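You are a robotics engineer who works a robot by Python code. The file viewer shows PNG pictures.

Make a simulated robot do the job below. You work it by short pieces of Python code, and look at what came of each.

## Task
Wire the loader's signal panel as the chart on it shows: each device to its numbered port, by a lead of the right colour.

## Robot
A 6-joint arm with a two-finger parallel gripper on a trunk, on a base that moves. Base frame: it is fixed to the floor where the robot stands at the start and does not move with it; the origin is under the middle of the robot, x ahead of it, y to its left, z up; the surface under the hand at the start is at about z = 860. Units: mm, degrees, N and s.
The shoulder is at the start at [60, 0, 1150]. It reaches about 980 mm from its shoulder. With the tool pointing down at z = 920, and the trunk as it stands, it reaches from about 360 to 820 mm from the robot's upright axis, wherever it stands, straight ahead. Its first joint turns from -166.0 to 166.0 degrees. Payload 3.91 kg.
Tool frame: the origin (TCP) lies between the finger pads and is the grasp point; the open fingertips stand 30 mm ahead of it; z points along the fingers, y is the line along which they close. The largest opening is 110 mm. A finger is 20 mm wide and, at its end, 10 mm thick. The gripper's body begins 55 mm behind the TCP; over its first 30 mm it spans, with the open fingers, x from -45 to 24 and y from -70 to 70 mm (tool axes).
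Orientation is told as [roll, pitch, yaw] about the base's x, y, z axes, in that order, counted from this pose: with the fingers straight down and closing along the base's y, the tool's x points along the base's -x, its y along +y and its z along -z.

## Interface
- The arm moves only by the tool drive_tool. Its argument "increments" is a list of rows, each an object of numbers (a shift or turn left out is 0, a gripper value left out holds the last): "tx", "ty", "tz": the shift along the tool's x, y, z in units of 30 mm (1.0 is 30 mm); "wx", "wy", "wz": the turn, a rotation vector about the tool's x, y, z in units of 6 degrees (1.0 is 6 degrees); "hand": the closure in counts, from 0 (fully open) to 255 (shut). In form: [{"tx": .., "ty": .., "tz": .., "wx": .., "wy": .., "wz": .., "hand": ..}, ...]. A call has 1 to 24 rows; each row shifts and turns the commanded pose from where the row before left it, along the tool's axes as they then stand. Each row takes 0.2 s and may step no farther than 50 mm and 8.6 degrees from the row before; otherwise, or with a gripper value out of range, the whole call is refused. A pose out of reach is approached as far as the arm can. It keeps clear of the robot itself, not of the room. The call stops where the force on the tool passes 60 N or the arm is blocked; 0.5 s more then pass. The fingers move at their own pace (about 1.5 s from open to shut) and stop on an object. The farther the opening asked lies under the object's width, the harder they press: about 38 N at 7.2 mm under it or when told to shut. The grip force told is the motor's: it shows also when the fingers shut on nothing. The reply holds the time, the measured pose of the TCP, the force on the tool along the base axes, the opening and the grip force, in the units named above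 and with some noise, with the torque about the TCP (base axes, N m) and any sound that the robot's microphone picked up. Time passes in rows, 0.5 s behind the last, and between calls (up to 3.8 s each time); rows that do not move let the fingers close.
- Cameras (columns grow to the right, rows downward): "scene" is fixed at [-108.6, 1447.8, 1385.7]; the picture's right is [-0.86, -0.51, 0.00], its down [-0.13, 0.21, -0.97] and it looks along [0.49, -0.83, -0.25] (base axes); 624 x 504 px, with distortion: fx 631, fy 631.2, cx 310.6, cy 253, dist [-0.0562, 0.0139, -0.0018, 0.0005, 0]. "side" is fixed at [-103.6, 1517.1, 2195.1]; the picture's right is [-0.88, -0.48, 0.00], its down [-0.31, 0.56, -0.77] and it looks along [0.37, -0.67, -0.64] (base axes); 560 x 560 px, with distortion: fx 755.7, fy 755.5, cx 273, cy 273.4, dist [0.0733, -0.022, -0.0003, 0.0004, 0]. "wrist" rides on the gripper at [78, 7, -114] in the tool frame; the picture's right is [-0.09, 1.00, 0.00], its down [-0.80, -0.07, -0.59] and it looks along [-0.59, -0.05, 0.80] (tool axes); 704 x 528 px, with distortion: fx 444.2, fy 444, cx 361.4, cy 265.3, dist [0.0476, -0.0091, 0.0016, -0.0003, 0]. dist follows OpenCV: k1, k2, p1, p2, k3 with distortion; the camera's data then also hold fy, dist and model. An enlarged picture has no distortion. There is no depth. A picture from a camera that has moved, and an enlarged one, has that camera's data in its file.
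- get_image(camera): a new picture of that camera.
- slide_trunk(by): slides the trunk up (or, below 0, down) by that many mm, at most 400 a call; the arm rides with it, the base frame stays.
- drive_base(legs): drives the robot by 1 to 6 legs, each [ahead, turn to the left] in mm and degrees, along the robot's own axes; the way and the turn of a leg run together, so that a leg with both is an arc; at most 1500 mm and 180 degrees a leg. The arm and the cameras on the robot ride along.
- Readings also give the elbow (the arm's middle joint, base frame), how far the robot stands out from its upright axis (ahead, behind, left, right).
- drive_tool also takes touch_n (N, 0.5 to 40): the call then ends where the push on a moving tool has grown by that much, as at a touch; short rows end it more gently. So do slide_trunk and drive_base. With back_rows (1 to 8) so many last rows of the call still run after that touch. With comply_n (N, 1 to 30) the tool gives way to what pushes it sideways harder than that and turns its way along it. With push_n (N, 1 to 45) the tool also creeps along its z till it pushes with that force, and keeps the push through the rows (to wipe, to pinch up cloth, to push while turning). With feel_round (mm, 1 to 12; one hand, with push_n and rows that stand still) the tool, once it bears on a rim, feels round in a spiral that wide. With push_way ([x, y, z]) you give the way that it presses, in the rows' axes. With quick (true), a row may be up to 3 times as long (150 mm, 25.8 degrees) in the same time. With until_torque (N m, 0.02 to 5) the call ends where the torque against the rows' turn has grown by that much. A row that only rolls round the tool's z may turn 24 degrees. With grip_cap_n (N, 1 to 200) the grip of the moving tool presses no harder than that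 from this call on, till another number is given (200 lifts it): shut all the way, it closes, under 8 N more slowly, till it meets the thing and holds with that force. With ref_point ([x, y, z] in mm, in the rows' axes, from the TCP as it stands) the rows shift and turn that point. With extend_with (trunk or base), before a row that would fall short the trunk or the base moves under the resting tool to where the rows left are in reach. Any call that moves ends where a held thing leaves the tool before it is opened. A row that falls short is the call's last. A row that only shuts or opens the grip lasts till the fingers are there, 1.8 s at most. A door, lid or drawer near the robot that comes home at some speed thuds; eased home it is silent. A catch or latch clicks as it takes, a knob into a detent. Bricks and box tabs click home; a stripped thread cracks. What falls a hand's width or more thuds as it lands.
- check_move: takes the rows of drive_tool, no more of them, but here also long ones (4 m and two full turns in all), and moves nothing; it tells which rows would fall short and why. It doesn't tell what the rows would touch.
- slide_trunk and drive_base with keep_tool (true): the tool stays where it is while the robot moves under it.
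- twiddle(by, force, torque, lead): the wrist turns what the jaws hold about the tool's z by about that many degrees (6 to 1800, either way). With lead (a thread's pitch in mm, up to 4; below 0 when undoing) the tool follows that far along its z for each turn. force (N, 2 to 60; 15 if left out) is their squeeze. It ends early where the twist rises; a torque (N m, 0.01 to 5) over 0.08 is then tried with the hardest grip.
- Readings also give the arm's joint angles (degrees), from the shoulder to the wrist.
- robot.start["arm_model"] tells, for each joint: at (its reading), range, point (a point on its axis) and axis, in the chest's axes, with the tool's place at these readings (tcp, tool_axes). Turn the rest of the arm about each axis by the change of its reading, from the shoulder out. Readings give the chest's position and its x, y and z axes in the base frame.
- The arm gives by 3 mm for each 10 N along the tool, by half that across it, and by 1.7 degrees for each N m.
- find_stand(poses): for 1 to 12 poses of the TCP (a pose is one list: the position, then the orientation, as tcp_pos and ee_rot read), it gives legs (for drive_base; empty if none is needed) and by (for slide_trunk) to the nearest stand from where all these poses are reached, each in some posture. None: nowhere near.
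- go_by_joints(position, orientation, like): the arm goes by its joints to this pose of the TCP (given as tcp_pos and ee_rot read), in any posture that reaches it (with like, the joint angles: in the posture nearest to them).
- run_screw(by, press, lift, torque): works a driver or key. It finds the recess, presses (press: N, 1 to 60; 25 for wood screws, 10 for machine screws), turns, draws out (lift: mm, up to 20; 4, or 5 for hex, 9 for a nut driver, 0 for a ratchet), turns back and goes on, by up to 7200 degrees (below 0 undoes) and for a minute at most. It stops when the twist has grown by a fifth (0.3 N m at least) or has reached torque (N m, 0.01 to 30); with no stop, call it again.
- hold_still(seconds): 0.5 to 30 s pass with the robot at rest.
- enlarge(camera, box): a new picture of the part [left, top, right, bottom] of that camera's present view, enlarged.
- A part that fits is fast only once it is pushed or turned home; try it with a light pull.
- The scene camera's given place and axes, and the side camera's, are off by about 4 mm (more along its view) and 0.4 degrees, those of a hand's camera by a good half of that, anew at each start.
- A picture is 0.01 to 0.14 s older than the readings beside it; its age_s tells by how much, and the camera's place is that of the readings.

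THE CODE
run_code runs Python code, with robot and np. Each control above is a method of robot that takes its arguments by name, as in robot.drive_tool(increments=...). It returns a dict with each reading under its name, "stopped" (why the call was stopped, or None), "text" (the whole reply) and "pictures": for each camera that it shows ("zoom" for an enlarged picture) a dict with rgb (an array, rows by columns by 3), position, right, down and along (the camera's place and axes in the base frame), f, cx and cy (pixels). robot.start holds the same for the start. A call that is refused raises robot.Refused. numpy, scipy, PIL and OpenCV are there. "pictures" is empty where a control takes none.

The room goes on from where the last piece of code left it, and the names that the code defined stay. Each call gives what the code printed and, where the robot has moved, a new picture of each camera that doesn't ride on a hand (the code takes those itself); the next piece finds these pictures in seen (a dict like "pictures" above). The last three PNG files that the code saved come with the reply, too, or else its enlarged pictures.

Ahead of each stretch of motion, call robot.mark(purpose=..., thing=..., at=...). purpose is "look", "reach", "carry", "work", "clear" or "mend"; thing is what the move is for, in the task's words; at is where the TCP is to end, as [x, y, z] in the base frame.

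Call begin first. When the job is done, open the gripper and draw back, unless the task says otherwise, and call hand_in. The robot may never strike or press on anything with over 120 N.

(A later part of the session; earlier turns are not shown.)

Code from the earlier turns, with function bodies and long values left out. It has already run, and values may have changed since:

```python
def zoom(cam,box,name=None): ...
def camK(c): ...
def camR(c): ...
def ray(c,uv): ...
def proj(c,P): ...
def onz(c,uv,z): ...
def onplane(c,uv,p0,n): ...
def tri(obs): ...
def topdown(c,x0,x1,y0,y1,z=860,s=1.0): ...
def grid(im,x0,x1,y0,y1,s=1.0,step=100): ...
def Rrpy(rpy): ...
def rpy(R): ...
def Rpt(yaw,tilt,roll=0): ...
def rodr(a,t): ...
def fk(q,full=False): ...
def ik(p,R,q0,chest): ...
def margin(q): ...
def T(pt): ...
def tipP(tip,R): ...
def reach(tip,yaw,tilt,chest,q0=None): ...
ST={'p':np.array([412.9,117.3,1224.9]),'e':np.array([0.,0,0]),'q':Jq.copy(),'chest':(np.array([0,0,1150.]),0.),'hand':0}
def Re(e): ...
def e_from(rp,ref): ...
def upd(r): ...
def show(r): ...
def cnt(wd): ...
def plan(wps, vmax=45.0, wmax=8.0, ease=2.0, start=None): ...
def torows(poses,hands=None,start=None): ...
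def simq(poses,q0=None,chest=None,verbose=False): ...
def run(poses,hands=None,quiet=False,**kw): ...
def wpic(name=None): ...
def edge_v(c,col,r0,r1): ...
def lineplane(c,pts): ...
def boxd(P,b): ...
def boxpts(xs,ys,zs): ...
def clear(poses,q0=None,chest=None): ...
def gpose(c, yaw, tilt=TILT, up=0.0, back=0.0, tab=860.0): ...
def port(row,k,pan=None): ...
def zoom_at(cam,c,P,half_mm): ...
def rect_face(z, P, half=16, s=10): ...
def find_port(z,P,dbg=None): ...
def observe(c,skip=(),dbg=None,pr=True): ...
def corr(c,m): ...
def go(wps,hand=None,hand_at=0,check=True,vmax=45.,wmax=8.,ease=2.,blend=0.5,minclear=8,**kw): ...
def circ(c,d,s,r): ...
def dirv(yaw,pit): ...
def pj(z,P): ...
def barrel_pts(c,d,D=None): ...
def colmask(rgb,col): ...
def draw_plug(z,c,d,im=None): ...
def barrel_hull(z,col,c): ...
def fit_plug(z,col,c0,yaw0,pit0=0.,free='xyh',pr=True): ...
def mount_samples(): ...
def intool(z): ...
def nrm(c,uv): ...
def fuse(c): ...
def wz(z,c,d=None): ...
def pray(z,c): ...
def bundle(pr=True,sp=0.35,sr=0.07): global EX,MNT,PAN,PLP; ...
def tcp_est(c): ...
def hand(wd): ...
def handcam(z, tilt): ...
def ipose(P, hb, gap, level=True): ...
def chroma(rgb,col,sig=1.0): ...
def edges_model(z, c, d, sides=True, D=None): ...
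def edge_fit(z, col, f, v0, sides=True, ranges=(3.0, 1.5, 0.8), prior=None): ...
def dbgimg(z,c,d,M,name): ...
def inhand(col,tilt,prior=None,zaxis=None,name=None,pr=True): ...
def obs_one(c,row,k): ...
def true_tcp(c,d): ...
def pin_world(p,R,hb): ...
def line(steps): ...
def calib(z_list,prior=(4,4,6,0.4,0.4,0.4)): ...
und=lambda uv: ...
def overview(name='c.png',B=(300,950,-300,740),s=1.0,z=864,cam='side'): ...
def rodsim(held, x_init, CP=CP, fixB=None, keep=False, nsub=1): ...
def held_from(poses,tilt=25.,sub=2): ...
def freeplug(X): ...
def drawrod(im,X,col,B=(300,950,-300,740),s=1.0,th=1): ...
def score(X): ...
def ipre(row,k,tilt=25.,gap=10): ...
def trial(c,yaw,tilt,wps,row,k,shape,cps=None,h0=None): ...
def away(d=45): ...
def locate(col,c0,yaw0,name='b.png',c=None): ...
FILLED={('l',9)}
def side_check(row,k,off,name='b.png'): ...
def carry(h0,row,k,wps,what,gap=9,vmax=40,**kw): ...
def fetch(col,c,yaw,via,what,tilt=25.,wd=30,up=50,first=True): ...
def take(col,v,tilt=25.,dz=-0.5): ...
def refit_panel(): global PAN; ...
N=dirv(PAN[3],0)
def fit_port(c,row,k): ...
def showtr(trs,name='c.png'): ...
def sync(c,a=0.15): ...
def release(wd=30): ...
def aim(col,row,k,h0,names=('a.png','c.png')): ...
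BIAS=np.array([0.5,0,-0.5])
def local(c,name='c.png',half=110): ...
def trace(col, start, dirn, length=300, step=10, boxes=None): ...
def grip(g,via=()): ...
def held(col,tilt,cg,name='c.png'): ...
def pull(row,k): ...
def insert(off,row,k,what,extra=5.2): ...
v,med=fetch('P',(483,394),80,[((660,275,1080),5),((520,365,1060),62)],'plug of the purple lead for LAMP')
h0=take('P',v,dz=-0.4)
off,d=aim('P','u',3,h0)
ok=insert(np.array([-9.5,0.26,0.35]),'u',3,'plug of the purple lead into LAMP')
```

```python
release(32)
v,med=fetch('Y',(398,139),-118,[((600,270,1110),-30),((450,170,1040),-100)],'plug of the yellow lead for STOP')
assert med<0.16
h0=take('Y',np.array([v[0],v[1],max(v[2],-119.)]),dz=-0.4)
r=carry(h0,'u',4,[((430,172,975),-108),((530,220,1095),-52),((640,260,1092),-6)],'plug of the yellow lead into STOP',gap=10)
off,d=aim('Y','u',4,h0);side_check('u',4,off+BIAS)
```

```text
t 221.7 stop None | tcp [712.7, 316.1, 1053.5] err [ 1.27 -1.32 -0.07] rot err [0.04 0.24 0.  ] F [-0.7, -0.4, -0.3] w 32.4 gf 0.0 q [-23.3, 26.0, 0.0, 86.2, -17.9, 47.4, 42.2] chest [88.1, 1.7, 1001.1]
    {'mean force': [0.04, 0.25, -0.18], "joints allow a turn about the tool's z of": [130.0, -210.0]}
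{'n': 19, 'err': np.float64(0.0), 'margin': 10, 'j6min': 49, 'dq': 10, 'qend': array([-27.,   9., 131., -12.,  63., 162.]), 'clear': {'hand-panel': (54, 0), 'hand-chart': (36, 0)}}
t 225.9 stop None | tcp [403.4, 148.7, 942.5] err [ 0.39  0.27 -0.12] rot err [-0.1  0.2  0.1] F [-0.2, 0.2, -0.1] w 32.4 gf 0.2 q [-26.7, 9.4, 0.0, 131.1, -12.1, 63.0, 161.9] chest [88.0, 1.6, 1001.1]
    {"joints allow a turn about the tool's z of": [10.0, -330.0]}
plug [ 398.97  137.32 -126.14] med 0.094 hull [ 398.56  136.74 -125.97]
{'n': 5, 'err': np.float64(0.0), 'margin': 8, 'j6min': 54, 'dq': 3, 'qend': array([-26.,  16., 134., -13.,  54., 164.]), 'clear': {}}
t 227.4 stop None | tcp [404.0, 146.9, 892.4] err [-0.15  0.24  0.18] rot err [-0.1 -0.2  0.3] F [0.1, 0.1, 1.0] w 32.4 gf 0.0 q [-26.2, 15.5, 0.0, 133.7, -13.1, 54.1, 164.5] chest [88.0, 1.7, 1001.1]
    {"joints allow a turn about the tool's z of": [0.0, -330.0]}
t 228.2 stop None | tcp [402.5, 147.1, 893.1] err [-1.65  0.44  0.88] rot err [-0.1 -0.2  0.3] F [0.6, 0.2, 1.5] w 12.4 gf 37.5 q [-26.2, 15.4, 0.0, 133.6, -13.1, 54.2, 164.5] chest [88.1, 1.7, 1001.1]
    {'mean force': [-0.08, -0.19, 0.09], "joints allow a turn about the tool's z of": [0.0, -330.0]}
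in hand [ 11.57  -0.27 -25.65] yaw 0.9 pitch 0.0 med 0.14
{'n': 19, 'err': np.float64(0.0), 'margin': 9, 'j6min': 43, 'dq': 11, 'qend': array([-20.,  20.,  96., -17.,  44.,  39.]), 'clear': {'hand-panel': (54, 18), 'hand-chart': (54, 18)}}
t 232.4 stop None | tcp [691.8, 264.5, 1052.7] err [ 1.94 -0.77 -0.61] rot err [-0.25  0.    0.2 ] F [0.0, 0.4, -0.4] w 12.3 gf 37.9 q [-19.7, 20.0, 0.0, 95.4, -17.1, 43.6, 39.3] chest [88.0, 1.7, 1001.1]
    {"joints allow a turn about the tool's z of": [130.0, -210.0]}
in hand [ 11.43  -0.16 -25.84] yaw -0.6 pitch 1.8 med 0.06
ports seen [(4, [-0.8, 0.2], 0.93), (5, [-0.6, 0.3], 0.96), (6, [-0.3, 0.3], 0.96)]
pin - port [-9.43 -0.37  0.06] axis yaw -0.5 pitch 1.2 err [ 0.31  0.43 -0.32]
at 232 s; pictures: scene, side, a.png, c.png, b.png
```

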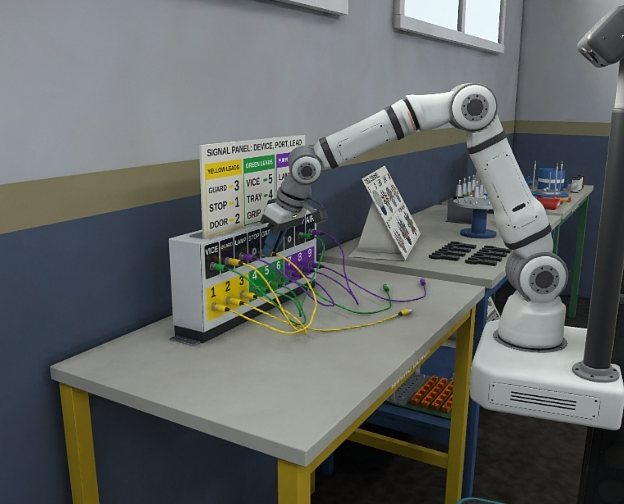

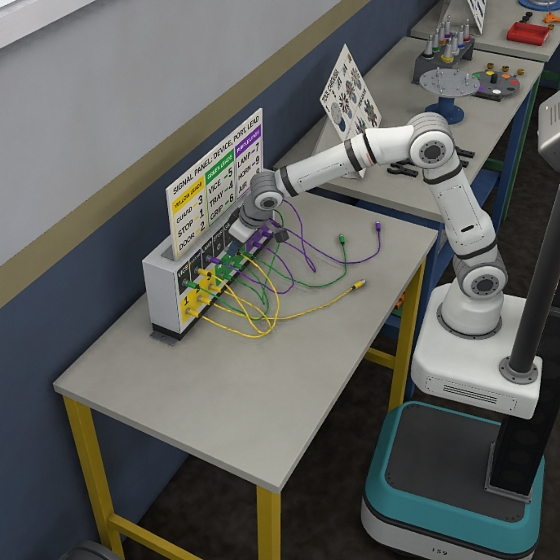

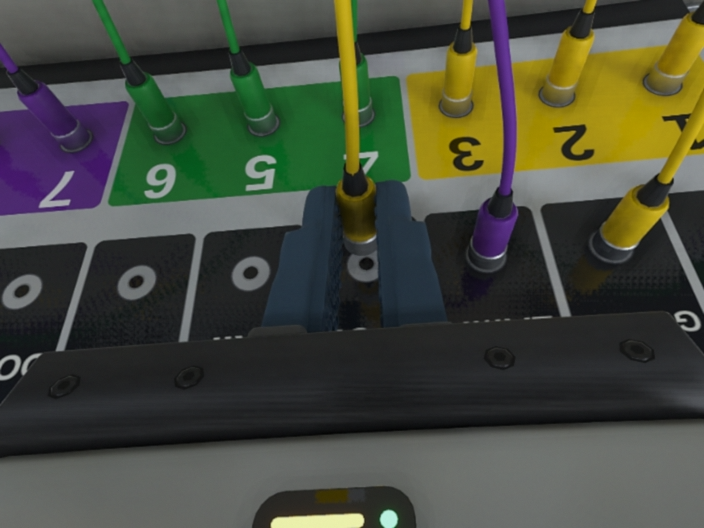

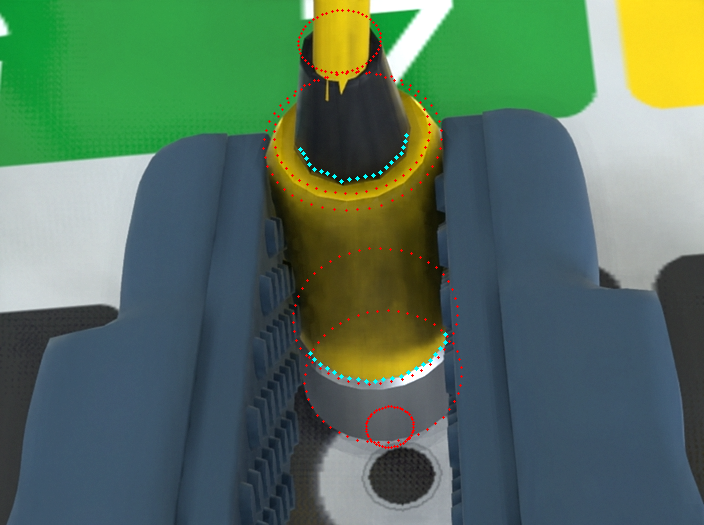

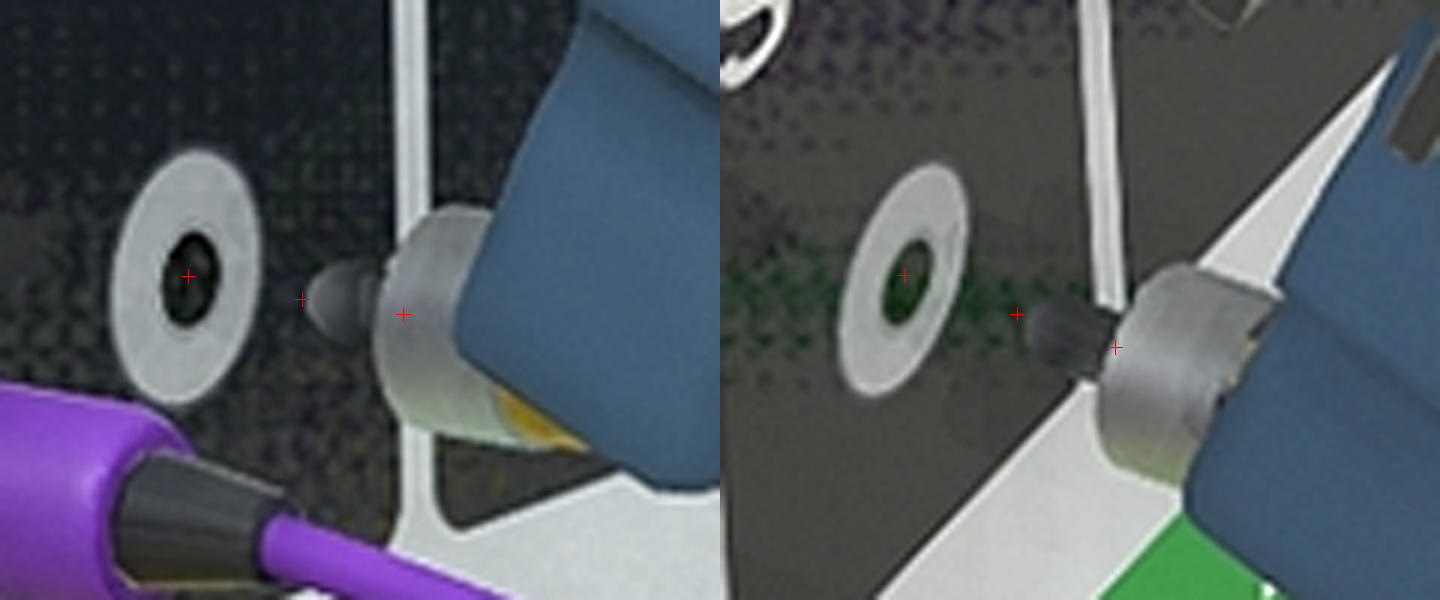

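```python
ok=insert(np.array([-9.5,-0.37,0.05]),'u',4,'plug of the yellow lead into STOP');print(ok)
assert ok
release(30)
v,med=fetch('Y',(442,58),-108,[((600,190,1115),-30),((480,90,1040),-92)],'plug of the yellow lead for DOOR')
assert med<0.16
h0=take('Y',v,dz=-0.4)
base=overview('b.png',z=866);zoom('scene',[200,220,440,380],'a.png');
```

```text
t 234.5 stop None | tcp [710.9, 265.3, 1053.5] err [-4.21 -0.49  0.54] rot err [-0.2  -0.8  -0.04] F [-8.9, -1.3, -1.7] w 12.3 gf 38.2 q [-18.6, 22.8, 0.0, 91.0, -15.6, 45.6, 37.0] chest [87.5, 1.7, 1000.7]
    {'mean force': [-8.81, -0.53, -2.02], "joints allow a turn about the tool's z of": [130.0, -210.0], 'heard': 'snap'}
travel 20.3 of 19.5 heard snap
t 235.4 stop None | tcp [710.6, 265.3, 1053.1] err [ 0.54 -0.47  0.14] rot err [-0.3  -0.1   0.06] F [2.9, -1.4, -3.3] w 12.3 gf 37.8 q [-18.8, 22.3, 0.0, 91.9, -16.4, 44.6, 37.8] chest [88.5, 1.0, 1001.6]
    {'mean force': [1.55, -1.0, -2.36], "joints allow a turn about the tool's z of": [130.0, -210.0]}
pull 1.5 N, gave 0.3 mm
True
t 236.2 stop None | tcp [709.8, 265.6, 1054.7] err [-0.26 -0.17  1.74] rot err [-0.3  -0.1   0.06] F [0.9, 0.2, 0.2] w 30.2 gf 0.1 q [-18.9, 22.2, 0.0, 91.9, -16.4, 44.7, 37.9] chest [88.1, 1.1, 1001.7]
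    {'mean force': [1.13, -0.37, -0.74], "joints allow a turn about the tool's z of": [130.0, -210.0]}
{'n': 18, 'err': np.float64(0.0), 'margin': 14, 'j6min': 46, 'dq': 9, 'qend': array([-14.,   8., 133., -22.,  58., 146.]), 'clear': {'hand-panel': (53, 0), 'hand-chart': (37, 0)}}
t 240.2 stop None | tcp [443.7, 67.8, 941.7] err [-1.6  -0.36 -0.92] rot err [-0.3  0.1 -0.1] F [-0.6, 0.0, 0.6] w 30.2 gf 0.1 q [-13.9, 7.8, 0.0, 133.4, -21.9, 58.0, 146.4] chest [88.0, 1.0, 1001.7]
    {"joints allow a turn about the tool's z of": [20.0, -310.0]}
plug [ 441.62   59.51 -110.51] med 0.093 hull [ 441.47   58.92 -111.31]
{'n': 5, 'err': np.float64(0.0), 'margin': 12, 'j6min': 50, 'dq': 3, 'qend': array([-14.,  15., 135., -23.,  50., 152.]), 'clear': {}}
t 241.7 stop None | tcp [445.2, 69.8, 893.8] err [-0.17  0.29  1.58] rot err [ 0.01 -0.2   0.2 ] F [-0.8, -0.3, 0.3] w 30.2 gf 0.1 q [-14.0, 14.3, 0.0, 135.2, -23.3, 50.5, 152.0] chest [88.0, 1.0, 1001.7]
    {"joints allow a turn about the tool's z of": [20.0, -320.0]}
t 242.4 stop None | tcp [445.4, 69.9, 893.3] err [0.03 0.39 1.08] rot err [ 0.01 -0.2   0.2 ] F [0.7, -0.2, -1.0] w 12.3 gf 37.9 q [-14.0, 14.4, 0.0, 135.2, -23.3, 50.4, 152.0] chest [88.0, 1.0, 1001.7]
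    {'mean force': [0.13, -0.06, -0.16], "joints allow a turn about the tool's z of": [20.0, -320.0]}
in hand [ 12.32   0.02 -26.23] yaw -0.2 pitch 0.0 med 0.15
at 242 s; pictures: scene, side, c.png, b.png, a.png
```

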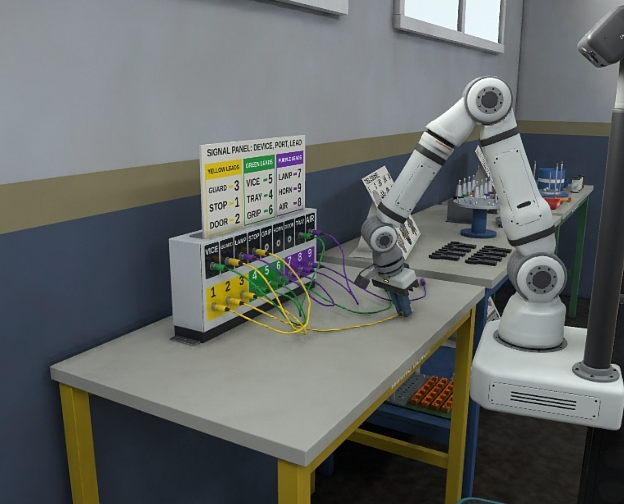

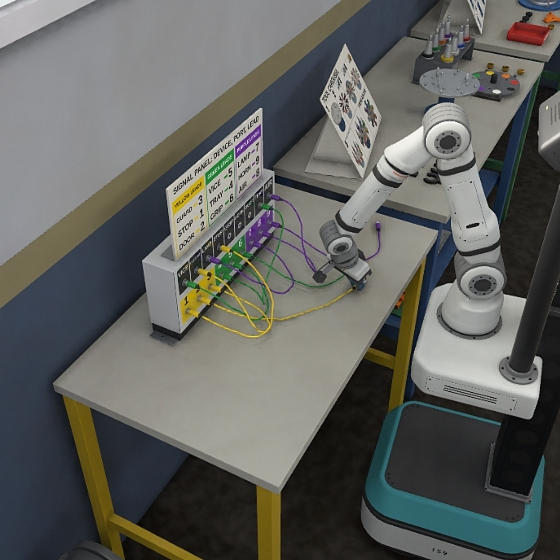

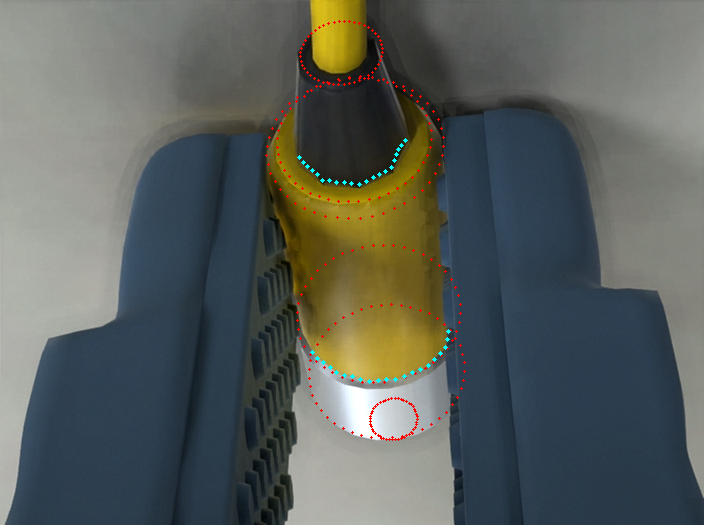

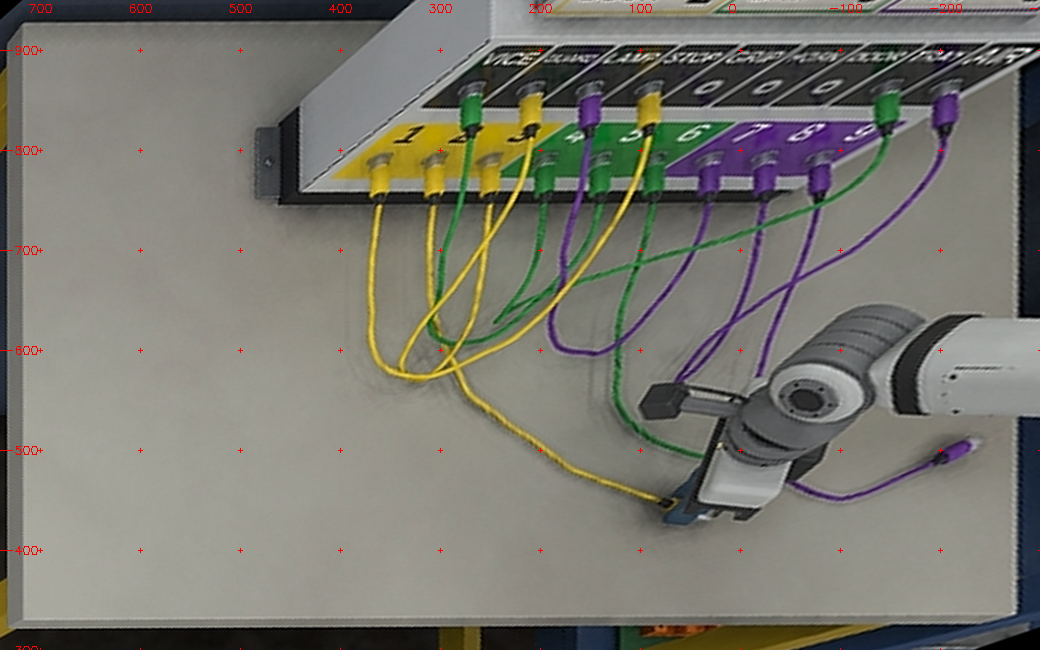

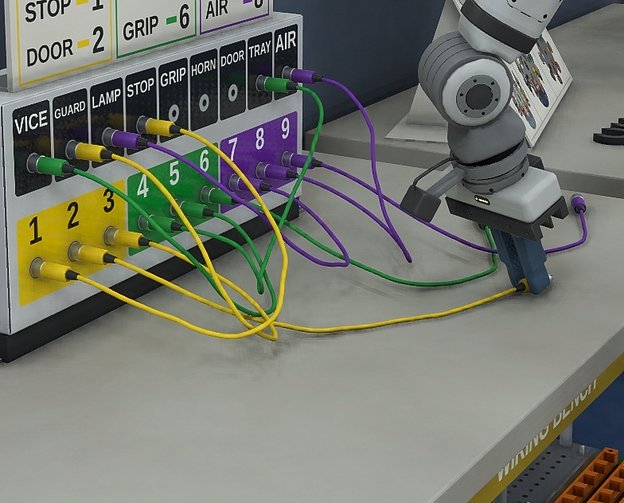

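```python
pi=ipose(port('u',7),h0,10,level=False)
wp=[((470,100,975),-100),((540,150,1075),-55),((635,125,1085),-8)]
P=plan([(p,(y,25,0)) for p,y in wp]+[(pi[0]-[18,0,-3],pi[1]),pi],vmax=34);info=clear(P);print(info)
assert info['err']<1 and info['margin']>2 and all(x[0]>=12 for x in info['clear'].values())
robot.mark(purpose='carry',thing='plug of the yellow lead into DOOR',at=list(map(float,ipose(port('u',7),h0,-10,False)[0])))
k=int(np.argmin([np.linalg.norm(p-[615,132,1085]) for p,e in P]))+1
r=run(P[:k])
assert not r['stopped'] and np.linalg.norm(r['ft_force'])<2.5
r=run(P[k:])
off,d=aim('Y','u',7,h0);side_check('u',7,off+BIAS);zoom('scene',[200,220,440,380],'a.png');
```

```text
{'n': 19, 'err': np.float64(0.0), 'margin': 13, 'j6min': 37, 'dq': 14, 'qend': array([ -3.,  13., 106.,  -8.,  37.,  18.]), 'clear': {'hand-panel': (54, 18), 'hand-chart': (55, 18)}}
t 245.9 stop None | tcp [616.3, 130.8, 1087.1] err [ 0.34 -0.69  2.5 ] rot err [-0.04  0.3   0.  ] F [-0.6, 0.3, 0.1] w 12.3 gf 37.5 q [-11.1, 3.1, 0.0, 112.7, -20.5, 44.9, 47.4] chest [89.2, -0.5, 1000.6]
    {"joints allow a turn about the tool's z of": [120.0, -220.0]}
t 247.2 stop None | tcp [687.2, 110.2, 1054.9] err [-2.6   0.59  1.01] rot err [0.05 0.   0.1 ] F [1.0, -0.1, -0.7] w 12.3 gf 37.7 q [-2.9, 12.1, 0.0, 106.3, -8.2, 37.3, 17.5] chest [89.2, -0.5, 1000.6]
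    {"joints allow a turn about the tool's z of": [150.0, -190.0]}
in hand [ 12.22  -0.1  -26.37] yaw -0.1 pitch 1.3 med 0.06
ports seen [(5, [0.1, -1.0], 0.96), (6, [-0.2, -1.0], 0.96), (7, [-0.5, -1.0], 0.94)]
pin - port [-12.02   0.89   1.98] axis yaw -0.0 pitch 0.8 err [-1.94  0.86  1.67]
at 247 s; pictures: scene, side, c.png, b.png, a.png
```

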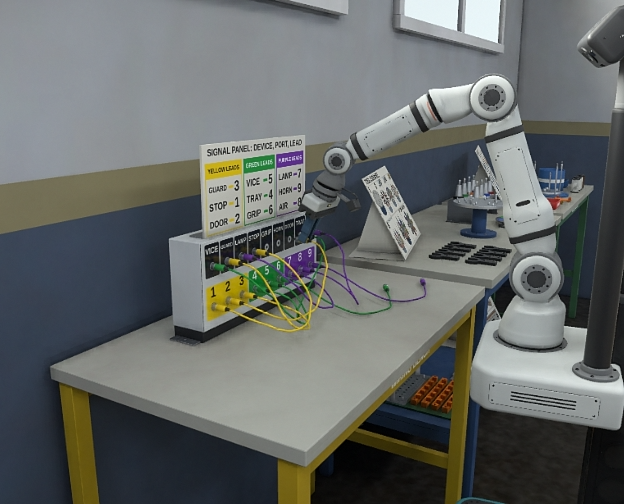

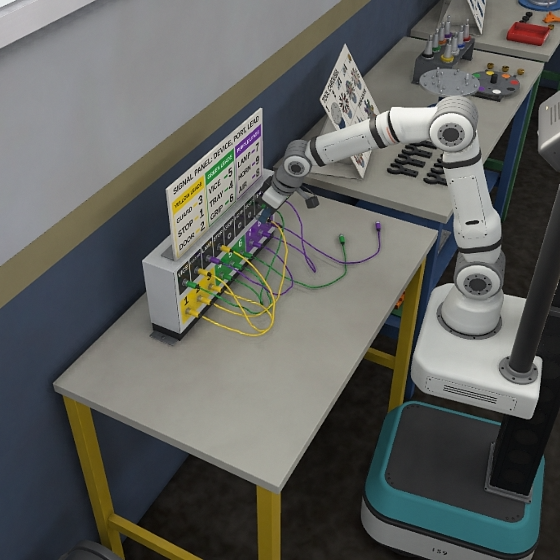

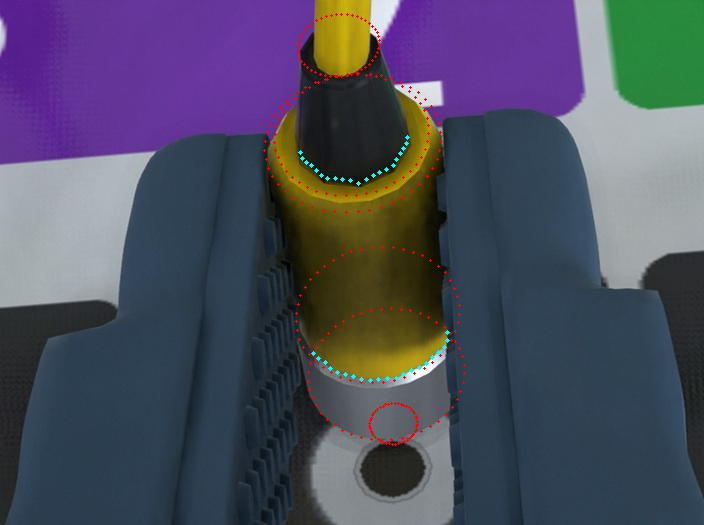

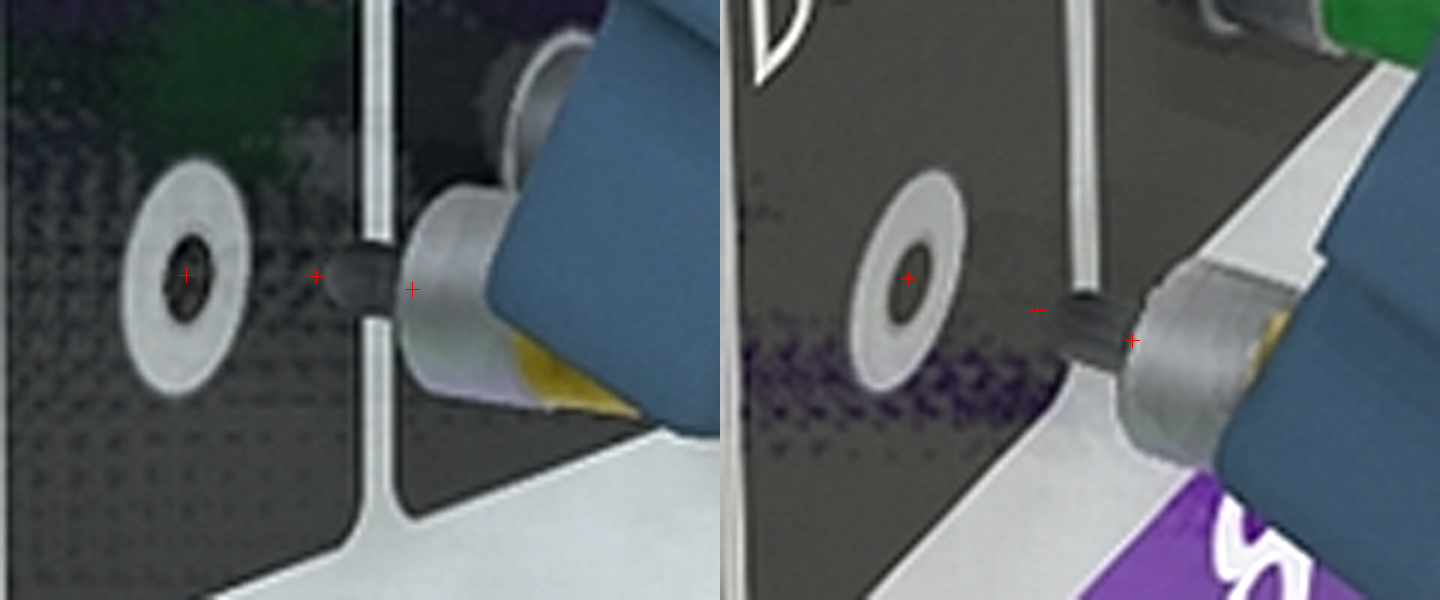

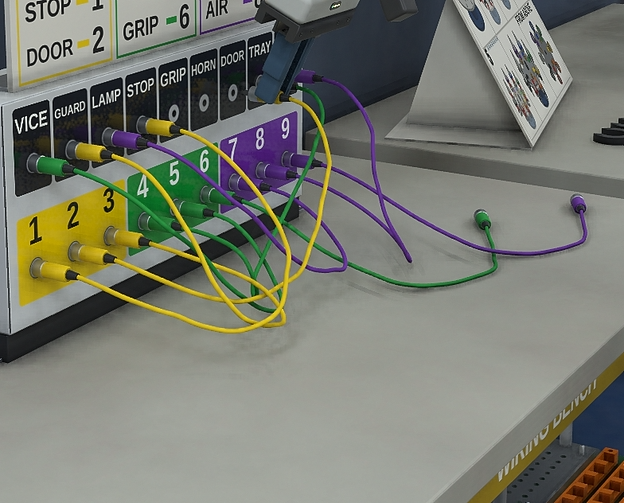

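```python
ok=insert(np.array([-12.1,0.9,2.1]),'u',7,'plug of the yellow lead into DOOR');print(ok)
assert ok
release(30)
v,med=fetch('P',(498,-215),-65,[((630,20,1125),-15),((520,-180,1050),-58)],'plug of the purple lead for HORN')
assert med<0.16
h0=take('P',v,dz=-0.6)
base=overview('b.png',z=866);zoom('scene',[200,220,440,380],'a.png');
```

```text
t 249.6 stop None | tcp [710.7, 109.2, 1054.3] err [-5.43 -0.06  1.6 ] rot err [-0.05 -0.7   0.  ] F [-9.4, -0.1, -2.3] w 12.3 gf 38.2 q [-2.2, 15.5, 0.0, 101.7, -7.2, 39.2, 15.9] chest [87.3, -0.4, 1000.8]
    {'mean force': [-9.09, 0.4, -2.6], "joints allow a turn about the tool's z of": [150.0, -190.0], 'heard': 'snap'}
travel 22.8 of 22.1 heard snap
t 250.5 stop None | tcp [710.3, 109.2, 1053.9] err [-0.68 -0.04  1.2 ] rot err [-0.15 -0.1   0.1 ] F [3.0, -1.7, -2.2] w 12.3 gf 38.2 q [-2.3, 15.1, 0.0, 102.5, -7.7, 38.1, 16.6] chest [89.5, 0.7, 1000.6]
    {'mean force': [2.19, -1.3, -2.42], "joints allow a turn about the tool's z of": [150.0, -190.0]}
pull 2.2 N, gave 0.4 mm
True
t 251.3 stop None | tcp [709.9, 110.3, 1055.6] err [-1.08  1.06  2.9 ] rot err [-0.15 -0.1   0.1 ] F [-0.3, 0.0, -0.2] w 30.9 gf 0.0 q [-2.4, 14.9, 0.0, 102.6, -7.8, 38.2, 16.7] chest [89.1, 0.7, 1000.7]
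    {'mean force': [1.05, -0.45, -0.73], "joints allow a turn about the tool's z of": [150.0, -190.0]}
{'n': 14, 'err': np.float64(0.0), 'margin': 11, 'j6min': 25, 'dq': 8, 'qend': array([ 33.,   6., 136., -42.,  25.,  77.]), 'clear': {'hand-panel': (53, 0), 'hand-chart': (37, 0)}}
t 254.5 stop None | tcp [490.7, -205.1, 945.6] err [-2.79  0.22  2.98] rot err [ 0.3 -0.1  0.1] F [-0.1, -0.8, 0.9] w 30.9 gf 0.1 q [33.6, 5.5, 0.0, 135.8, -40.3, 24.7, 75.4] chest [89.0, 0.7, 1000.7]
    {"joints allow a turn about the tool's z of": [90.0, -250.0]}
plug [ 494.83 -211.7   -62.13] med 0.077 hull [ 495.08 -212.12  -62.66]
{'n': 5, 'err': np.float64(0.0), 'margin': 8, 'j6min': 17, 'dq': 7, 'qend': array([ 33.,  12., 139., -61.,  17.,  95.]), 'clear': {}}
t 255.8 stop None | tcp [488.9, -202.8, 891.3] err [-0.94 -0.54 -0.72] rot err [-0.37 -0.2   0.  ] F [-0.7, 0.1, 0.1] w 30.9 gf 0.2 q [33.7, 12.2, 0.0, 139.1, -60.4, 17.3, 94.8] chest [89.1, 0.7, 1000.7]
    {"joints allow a turn about the tool's z of": [70.0, -270.0]}
t 256.6 stop None | tcp [488.7, -202.9, 891.3] err [-1.14 -0.64 -0.72] rot err [ 0.03 -0.2   0.  ] F [-0.3, 0.4, -0.5] w 12.2 gf 37.7 q [33.8, 12.1, 0.0, 139.2, -60.6, 17.0, 94.4] chest [89.0, 0.7, 1000.7]
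    {'mean force': [0.31, 0.09, 0.23], "joints allow a turn about the tool's z of": [70.0, -270.0]}
in hand [ 10.4   -0.22 -24.31] yaw 0.4 pitch 0.0 med 0.12
at 257 s; pictures: scene, side, c.png, b.png, a.png
```

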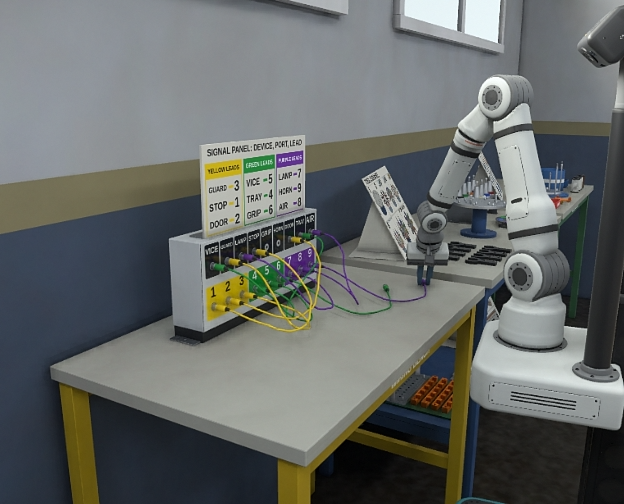

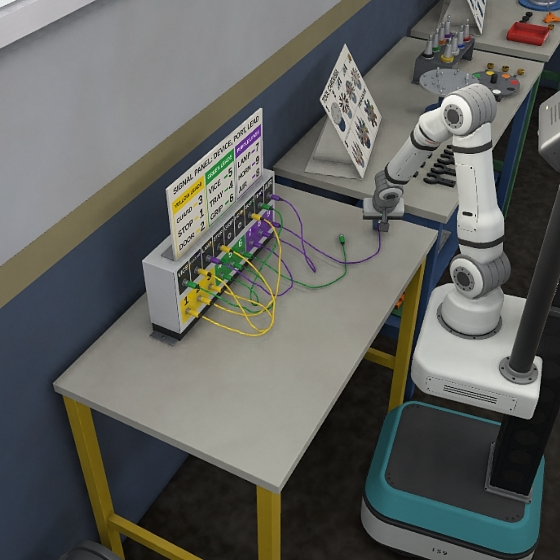

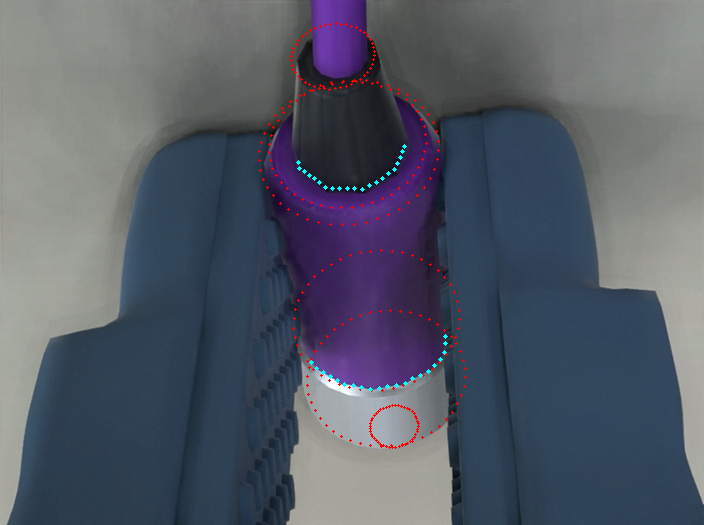

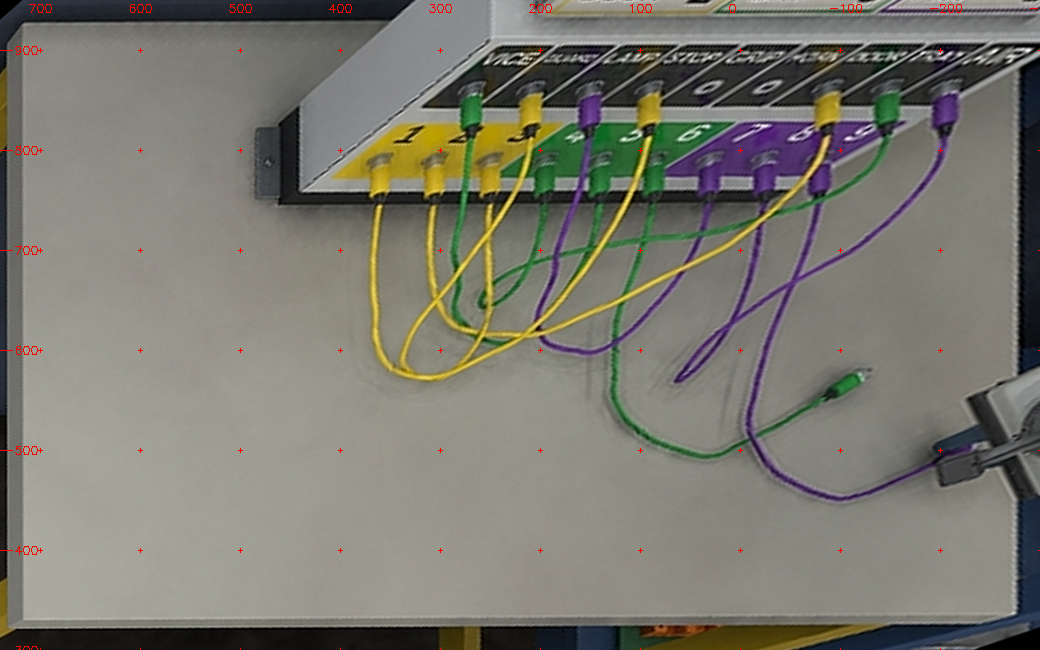

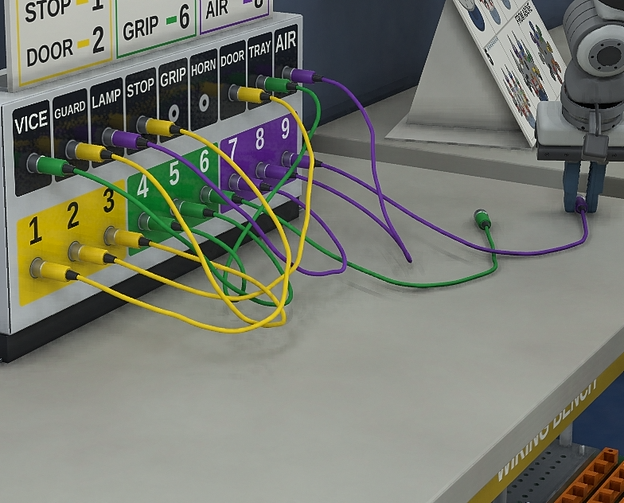

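```python
print(ST)
carry(h0,'u',6,[((505,-185,980),-58),((570,-60,1110),-25),((635,130,1110),-2)],'plug of the purple lead into HORN',gap=10,vmax=36)
off,d=aim('P','u',6,h0)
print(off,d)
side_check('u',6,off+BIAS)
```

```text
{'p': array([ 489.71, -202.27,  891.91]), 'e': array([-62.12,  24.97,   0.  ]), 'q': array([ 33.8,  12.1, 139.2, -60.6,  17. ,  94.4]), 'chest': (array([  89. ,    0.7, 1000.7]), 9.2), 'hand': 0, 'r': {'stopped': None, 'text': "t: 256.6\ntcp_pos: [488.7, -202.9, 891.3]\nee_rot: [0.0, -24.8, -62.1]\nft_force: [-0.3, 0.4, -0.5]\nmean force: [0.31, 0.09, 0.23]\nwrist_torque: [0.0, 0.0, 0.01]\nwidth: 12.2\ngripper_force: 37.7\njoint angles: [33.8, 12.1, 0.0, 139.2, -60.6, 17.0, 94.4]\nelbow: [257.2, -37.1, 1384.9]\njoints allow a turn about the tool's z of: [70.0, -270.0]\ntrunk travel left (down, up): [-426.0, 184.0]\nrobot x, y, heading: [88.3, -0.3, 9.2]\nstands out: [416.0, 260.0, 263.0, 291.0]\nchest position: [89.0, 0.7, 1000.7]\nchest axes: [[0.9867, 0.1625, -0.0001], [-0.1625, 0.9867, 0.0], [0.0001, 0.0, 1.0]]", 't': 256.6, 'tcp_pos': [488.7, -202.9, 891.3], 'ee_rot': [0.0, -24.8, -62.1], 'ft_force': [-0.3, 0.4, -0.5], 'mean force': [0.31, 0.09, 0.23], 'wrist_torque': [0.0, 0.0, 0.01], 'width': 12.2, 'gripper_force': 37.7, 'joint angles': [33.8, 12.1, 0.0, 139.2, -60.6, 17.0, 94.4], 'elbow': [257.2, -37.1, 1384.9], "joints allow a turn about the tool's z of": [70.0, -270.0], 'trunk travel left (down, up)': [-426.0, 184.0], 'robot x, y, heading': [88.3, -0.3, 9.2], 'stands out': [416.0, 260.0, 263.0, 291.0], 'chest position': [89.0, 0.7, 1000.7], 'chest axes': [[0.9867, 0.1625, -0.0001], [-0.1625, 0.9867, 0.0], [0.0001, 0.0, 1.0]], 'pictures': {}}, 'err': array([-1.94,  0.86,  1.67])}
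{'n': 19, 'err': np.float64(0.0), 'margin': 8, 'j6min': 18, 'dq': 11, 'qend': array([ -9.,  15., 104., -12.,  39.,  26.]), 'clear': {'hand-panel': (52, 18), 'hand-chart': (53, 18)}}
t 260.9 stop None | tcp [692.8, 162.2, 1051.3] err [ 1.31  0.71 -0.66] rot err [-0.25  0.    0.  ] F [0.0, -0.1, -0.1] w 12.2 gf 38.2 q [-8.8, 14.7, 0.0, 103.3, -12.1, 38.7, 26.1] chest [89.2, 0.8, 1000.6]
    {"joints allow a turn about the tool's z of": [140.0, -200.0]}
in hand [ 10.42  -0.1  -24.28] yaw -0.4 pitch 1.1 med 0.05
ports seen [(5, [-0.6, -0.6], 0.96), (6, [-0.5, -0.7], 0.92)]
pin - port [-8.69 -0.54  0.33] axis yaw -0.5 pitch 0.5 err [ 1.02 -0.21  0.16]
[-8.69 -0.54  0.33] [ 1.   -0.    0.01]
at 261 s; pictures: scene, side, a.png, c.png, b.png
```

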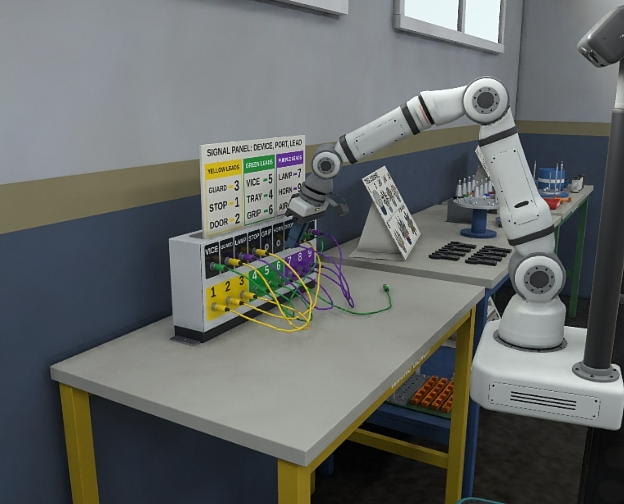

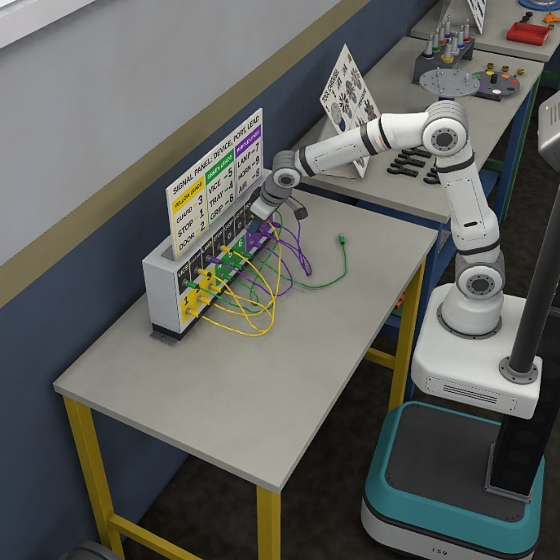

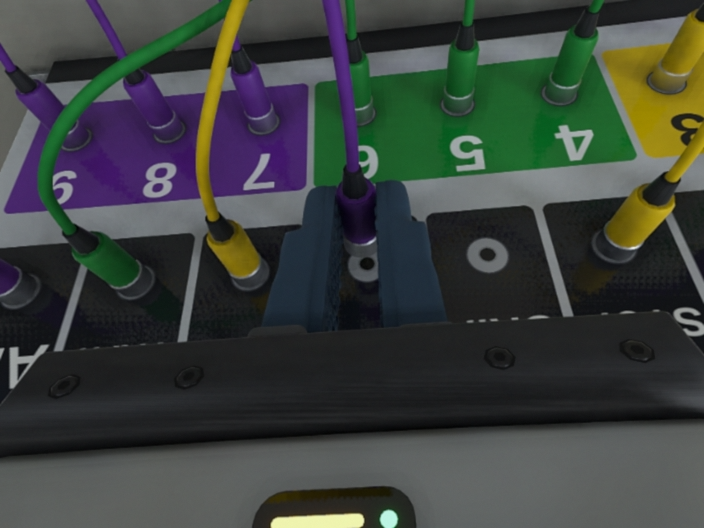

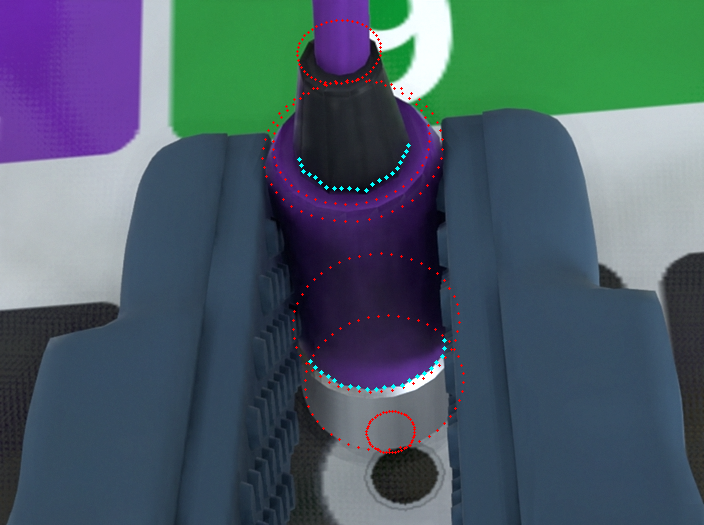

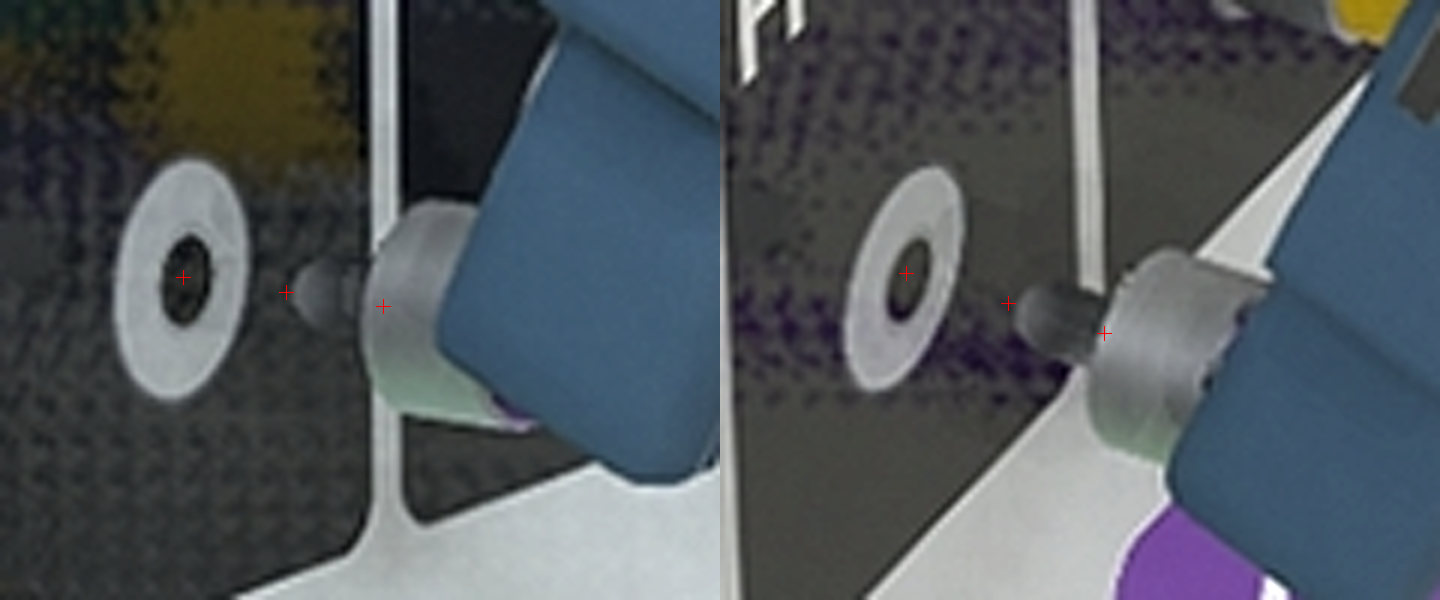

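```python
ok=insert(np.array([-8.5,-0.55,0.05]),'u',6,'plug of the purple lead into HORN')
print(ok)
overview('b.png',z=866)
```

```text
t 263.0 stop None | tcp [713.5, 161.9, 1053.2] err [-2.46 -0.23  1.33] rot err [-0.2 -0.7 -0.1] F [-10.1, 0.5, -2.5] w 12.2 gf 37.8 q [-8.1, 17.7, 0.0, 98.8, -11.1, 40.8, 24.4] chest [87.1, -0.0, 1000.6]
    {'mean force': [-9.73, -0.79, -2.12], "joints allow a turn about the tool's z of": [140.0, -190.0], 'heard': 'snap'}
travel 20.7 of 18.5 heard snap
t 263.9 stop None | tcp [713.5, 161.8, 1052.9] err [ 2.94 -0.31  1.03] rot err [-0.3 -0.1  0. ] F [2.9, -1.8, -1.0] w 12.2 gf 37.7 q [-8.2, 17.2, 0.0, 99.7, -11.6, 39.7, 25.0] chest [88.9, 1.4, 1001.0]
    {'mean force': [2.49, -0.94, -2.07], "joints allow a turn about the tool's z of": [140.0, -190.0]}
pull 2.5 N, gave 0.0 mm
True
at 264 s; pictures: scene, side, b.png
```

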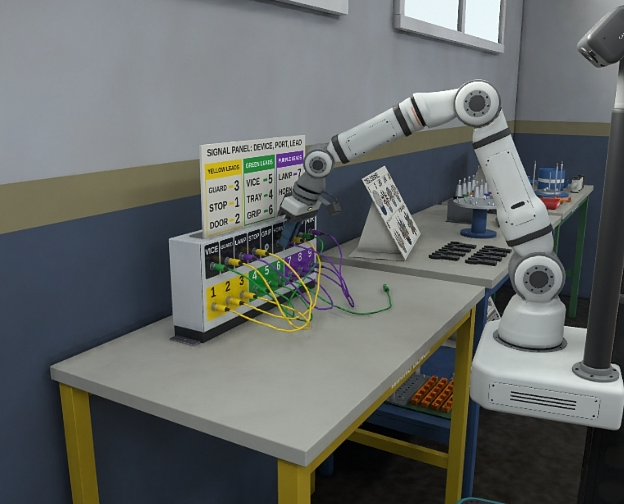

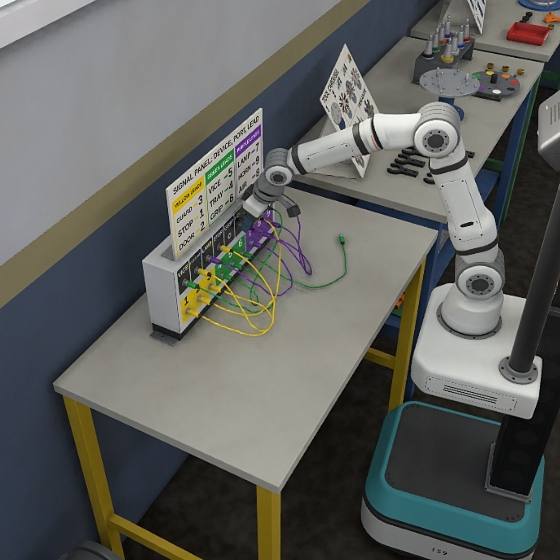

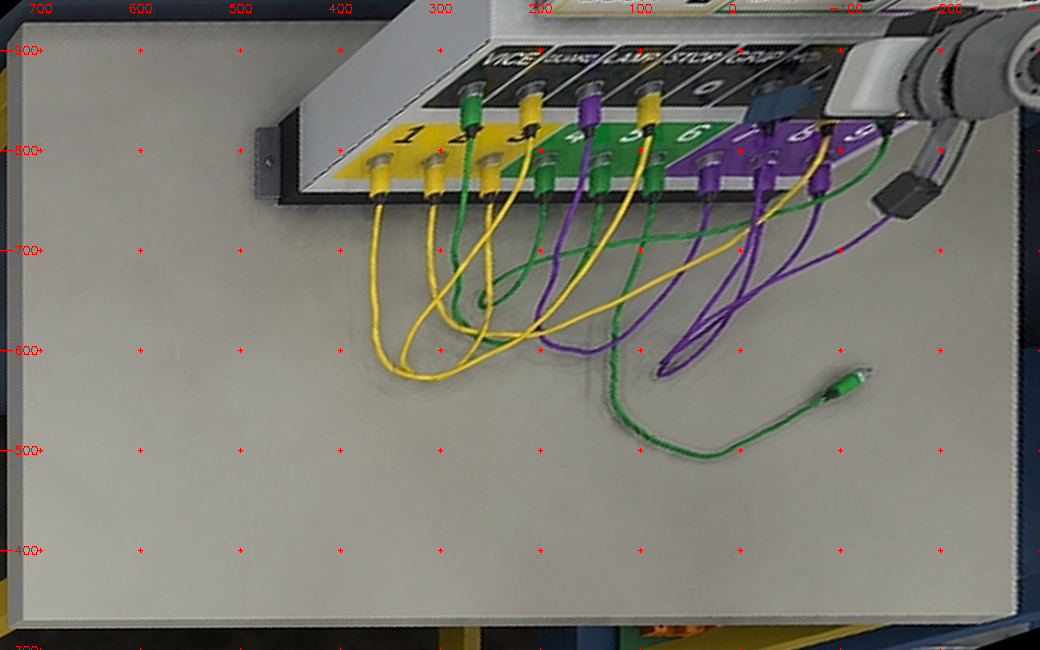

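```python
release(30)
v,med=fetch('G',(567,-108),-56,[((630,60,1125),-15),((580,-85,1060),-48)],'loose plug of the green lead from port 6')
print(v,med)
```

```text
t 264.8 stop None | tcp [711.6, 161.7, 1052.1] err [ 1.04 -0.41  0.23] rot err [-0.3 -0.1  0. ] F [0.8, -0.1, 0.7] w 30.2 gf 0.1 q [-8.3, 17.1, 0.0, 99.7, -11.6, 39.8, 25.1] chest [88.4, 1.5, 1001.0]
    {'mean force': [1.01, -0.24, -0.95], "joints allow a turn about the tool's z of": [140.0, -190.0]}
{'n': 13, 'err': np.float64(0.0), 'margin': 16, 'j6min': 29, 'dq': 9, 'qend': array([ 15.,   9., 131., -41.,  29.,  85.]), 'clear': {'hand-panel': (52, 0), 'hand-chart': (37, 0)}}
t 268.0 stop None | tcp [559.8, -99.1, 941.7] err [-1.23  0.05 -0.92] rot err [0.  0.2 0.1] F [0.4, -0.6, 0.9] w 30.2 gf 0.0 q [15.2, 9.2, 0.0, 131.4, -42.0, 29.1, 85.4] chest [86.7, 0.2, 1000.9]
    {"joints allow a turn about the tool's z of": [80.0, -250.0]}
plug [ 560.96 -101.99  -57.32] med 0.038 hull [ 561.28 -101.98  -59.22]
[ 560.96 -101.99  -57.32] 0.03839342258622649
at 268 s; pictures: scene, side, a.png, b.png
```

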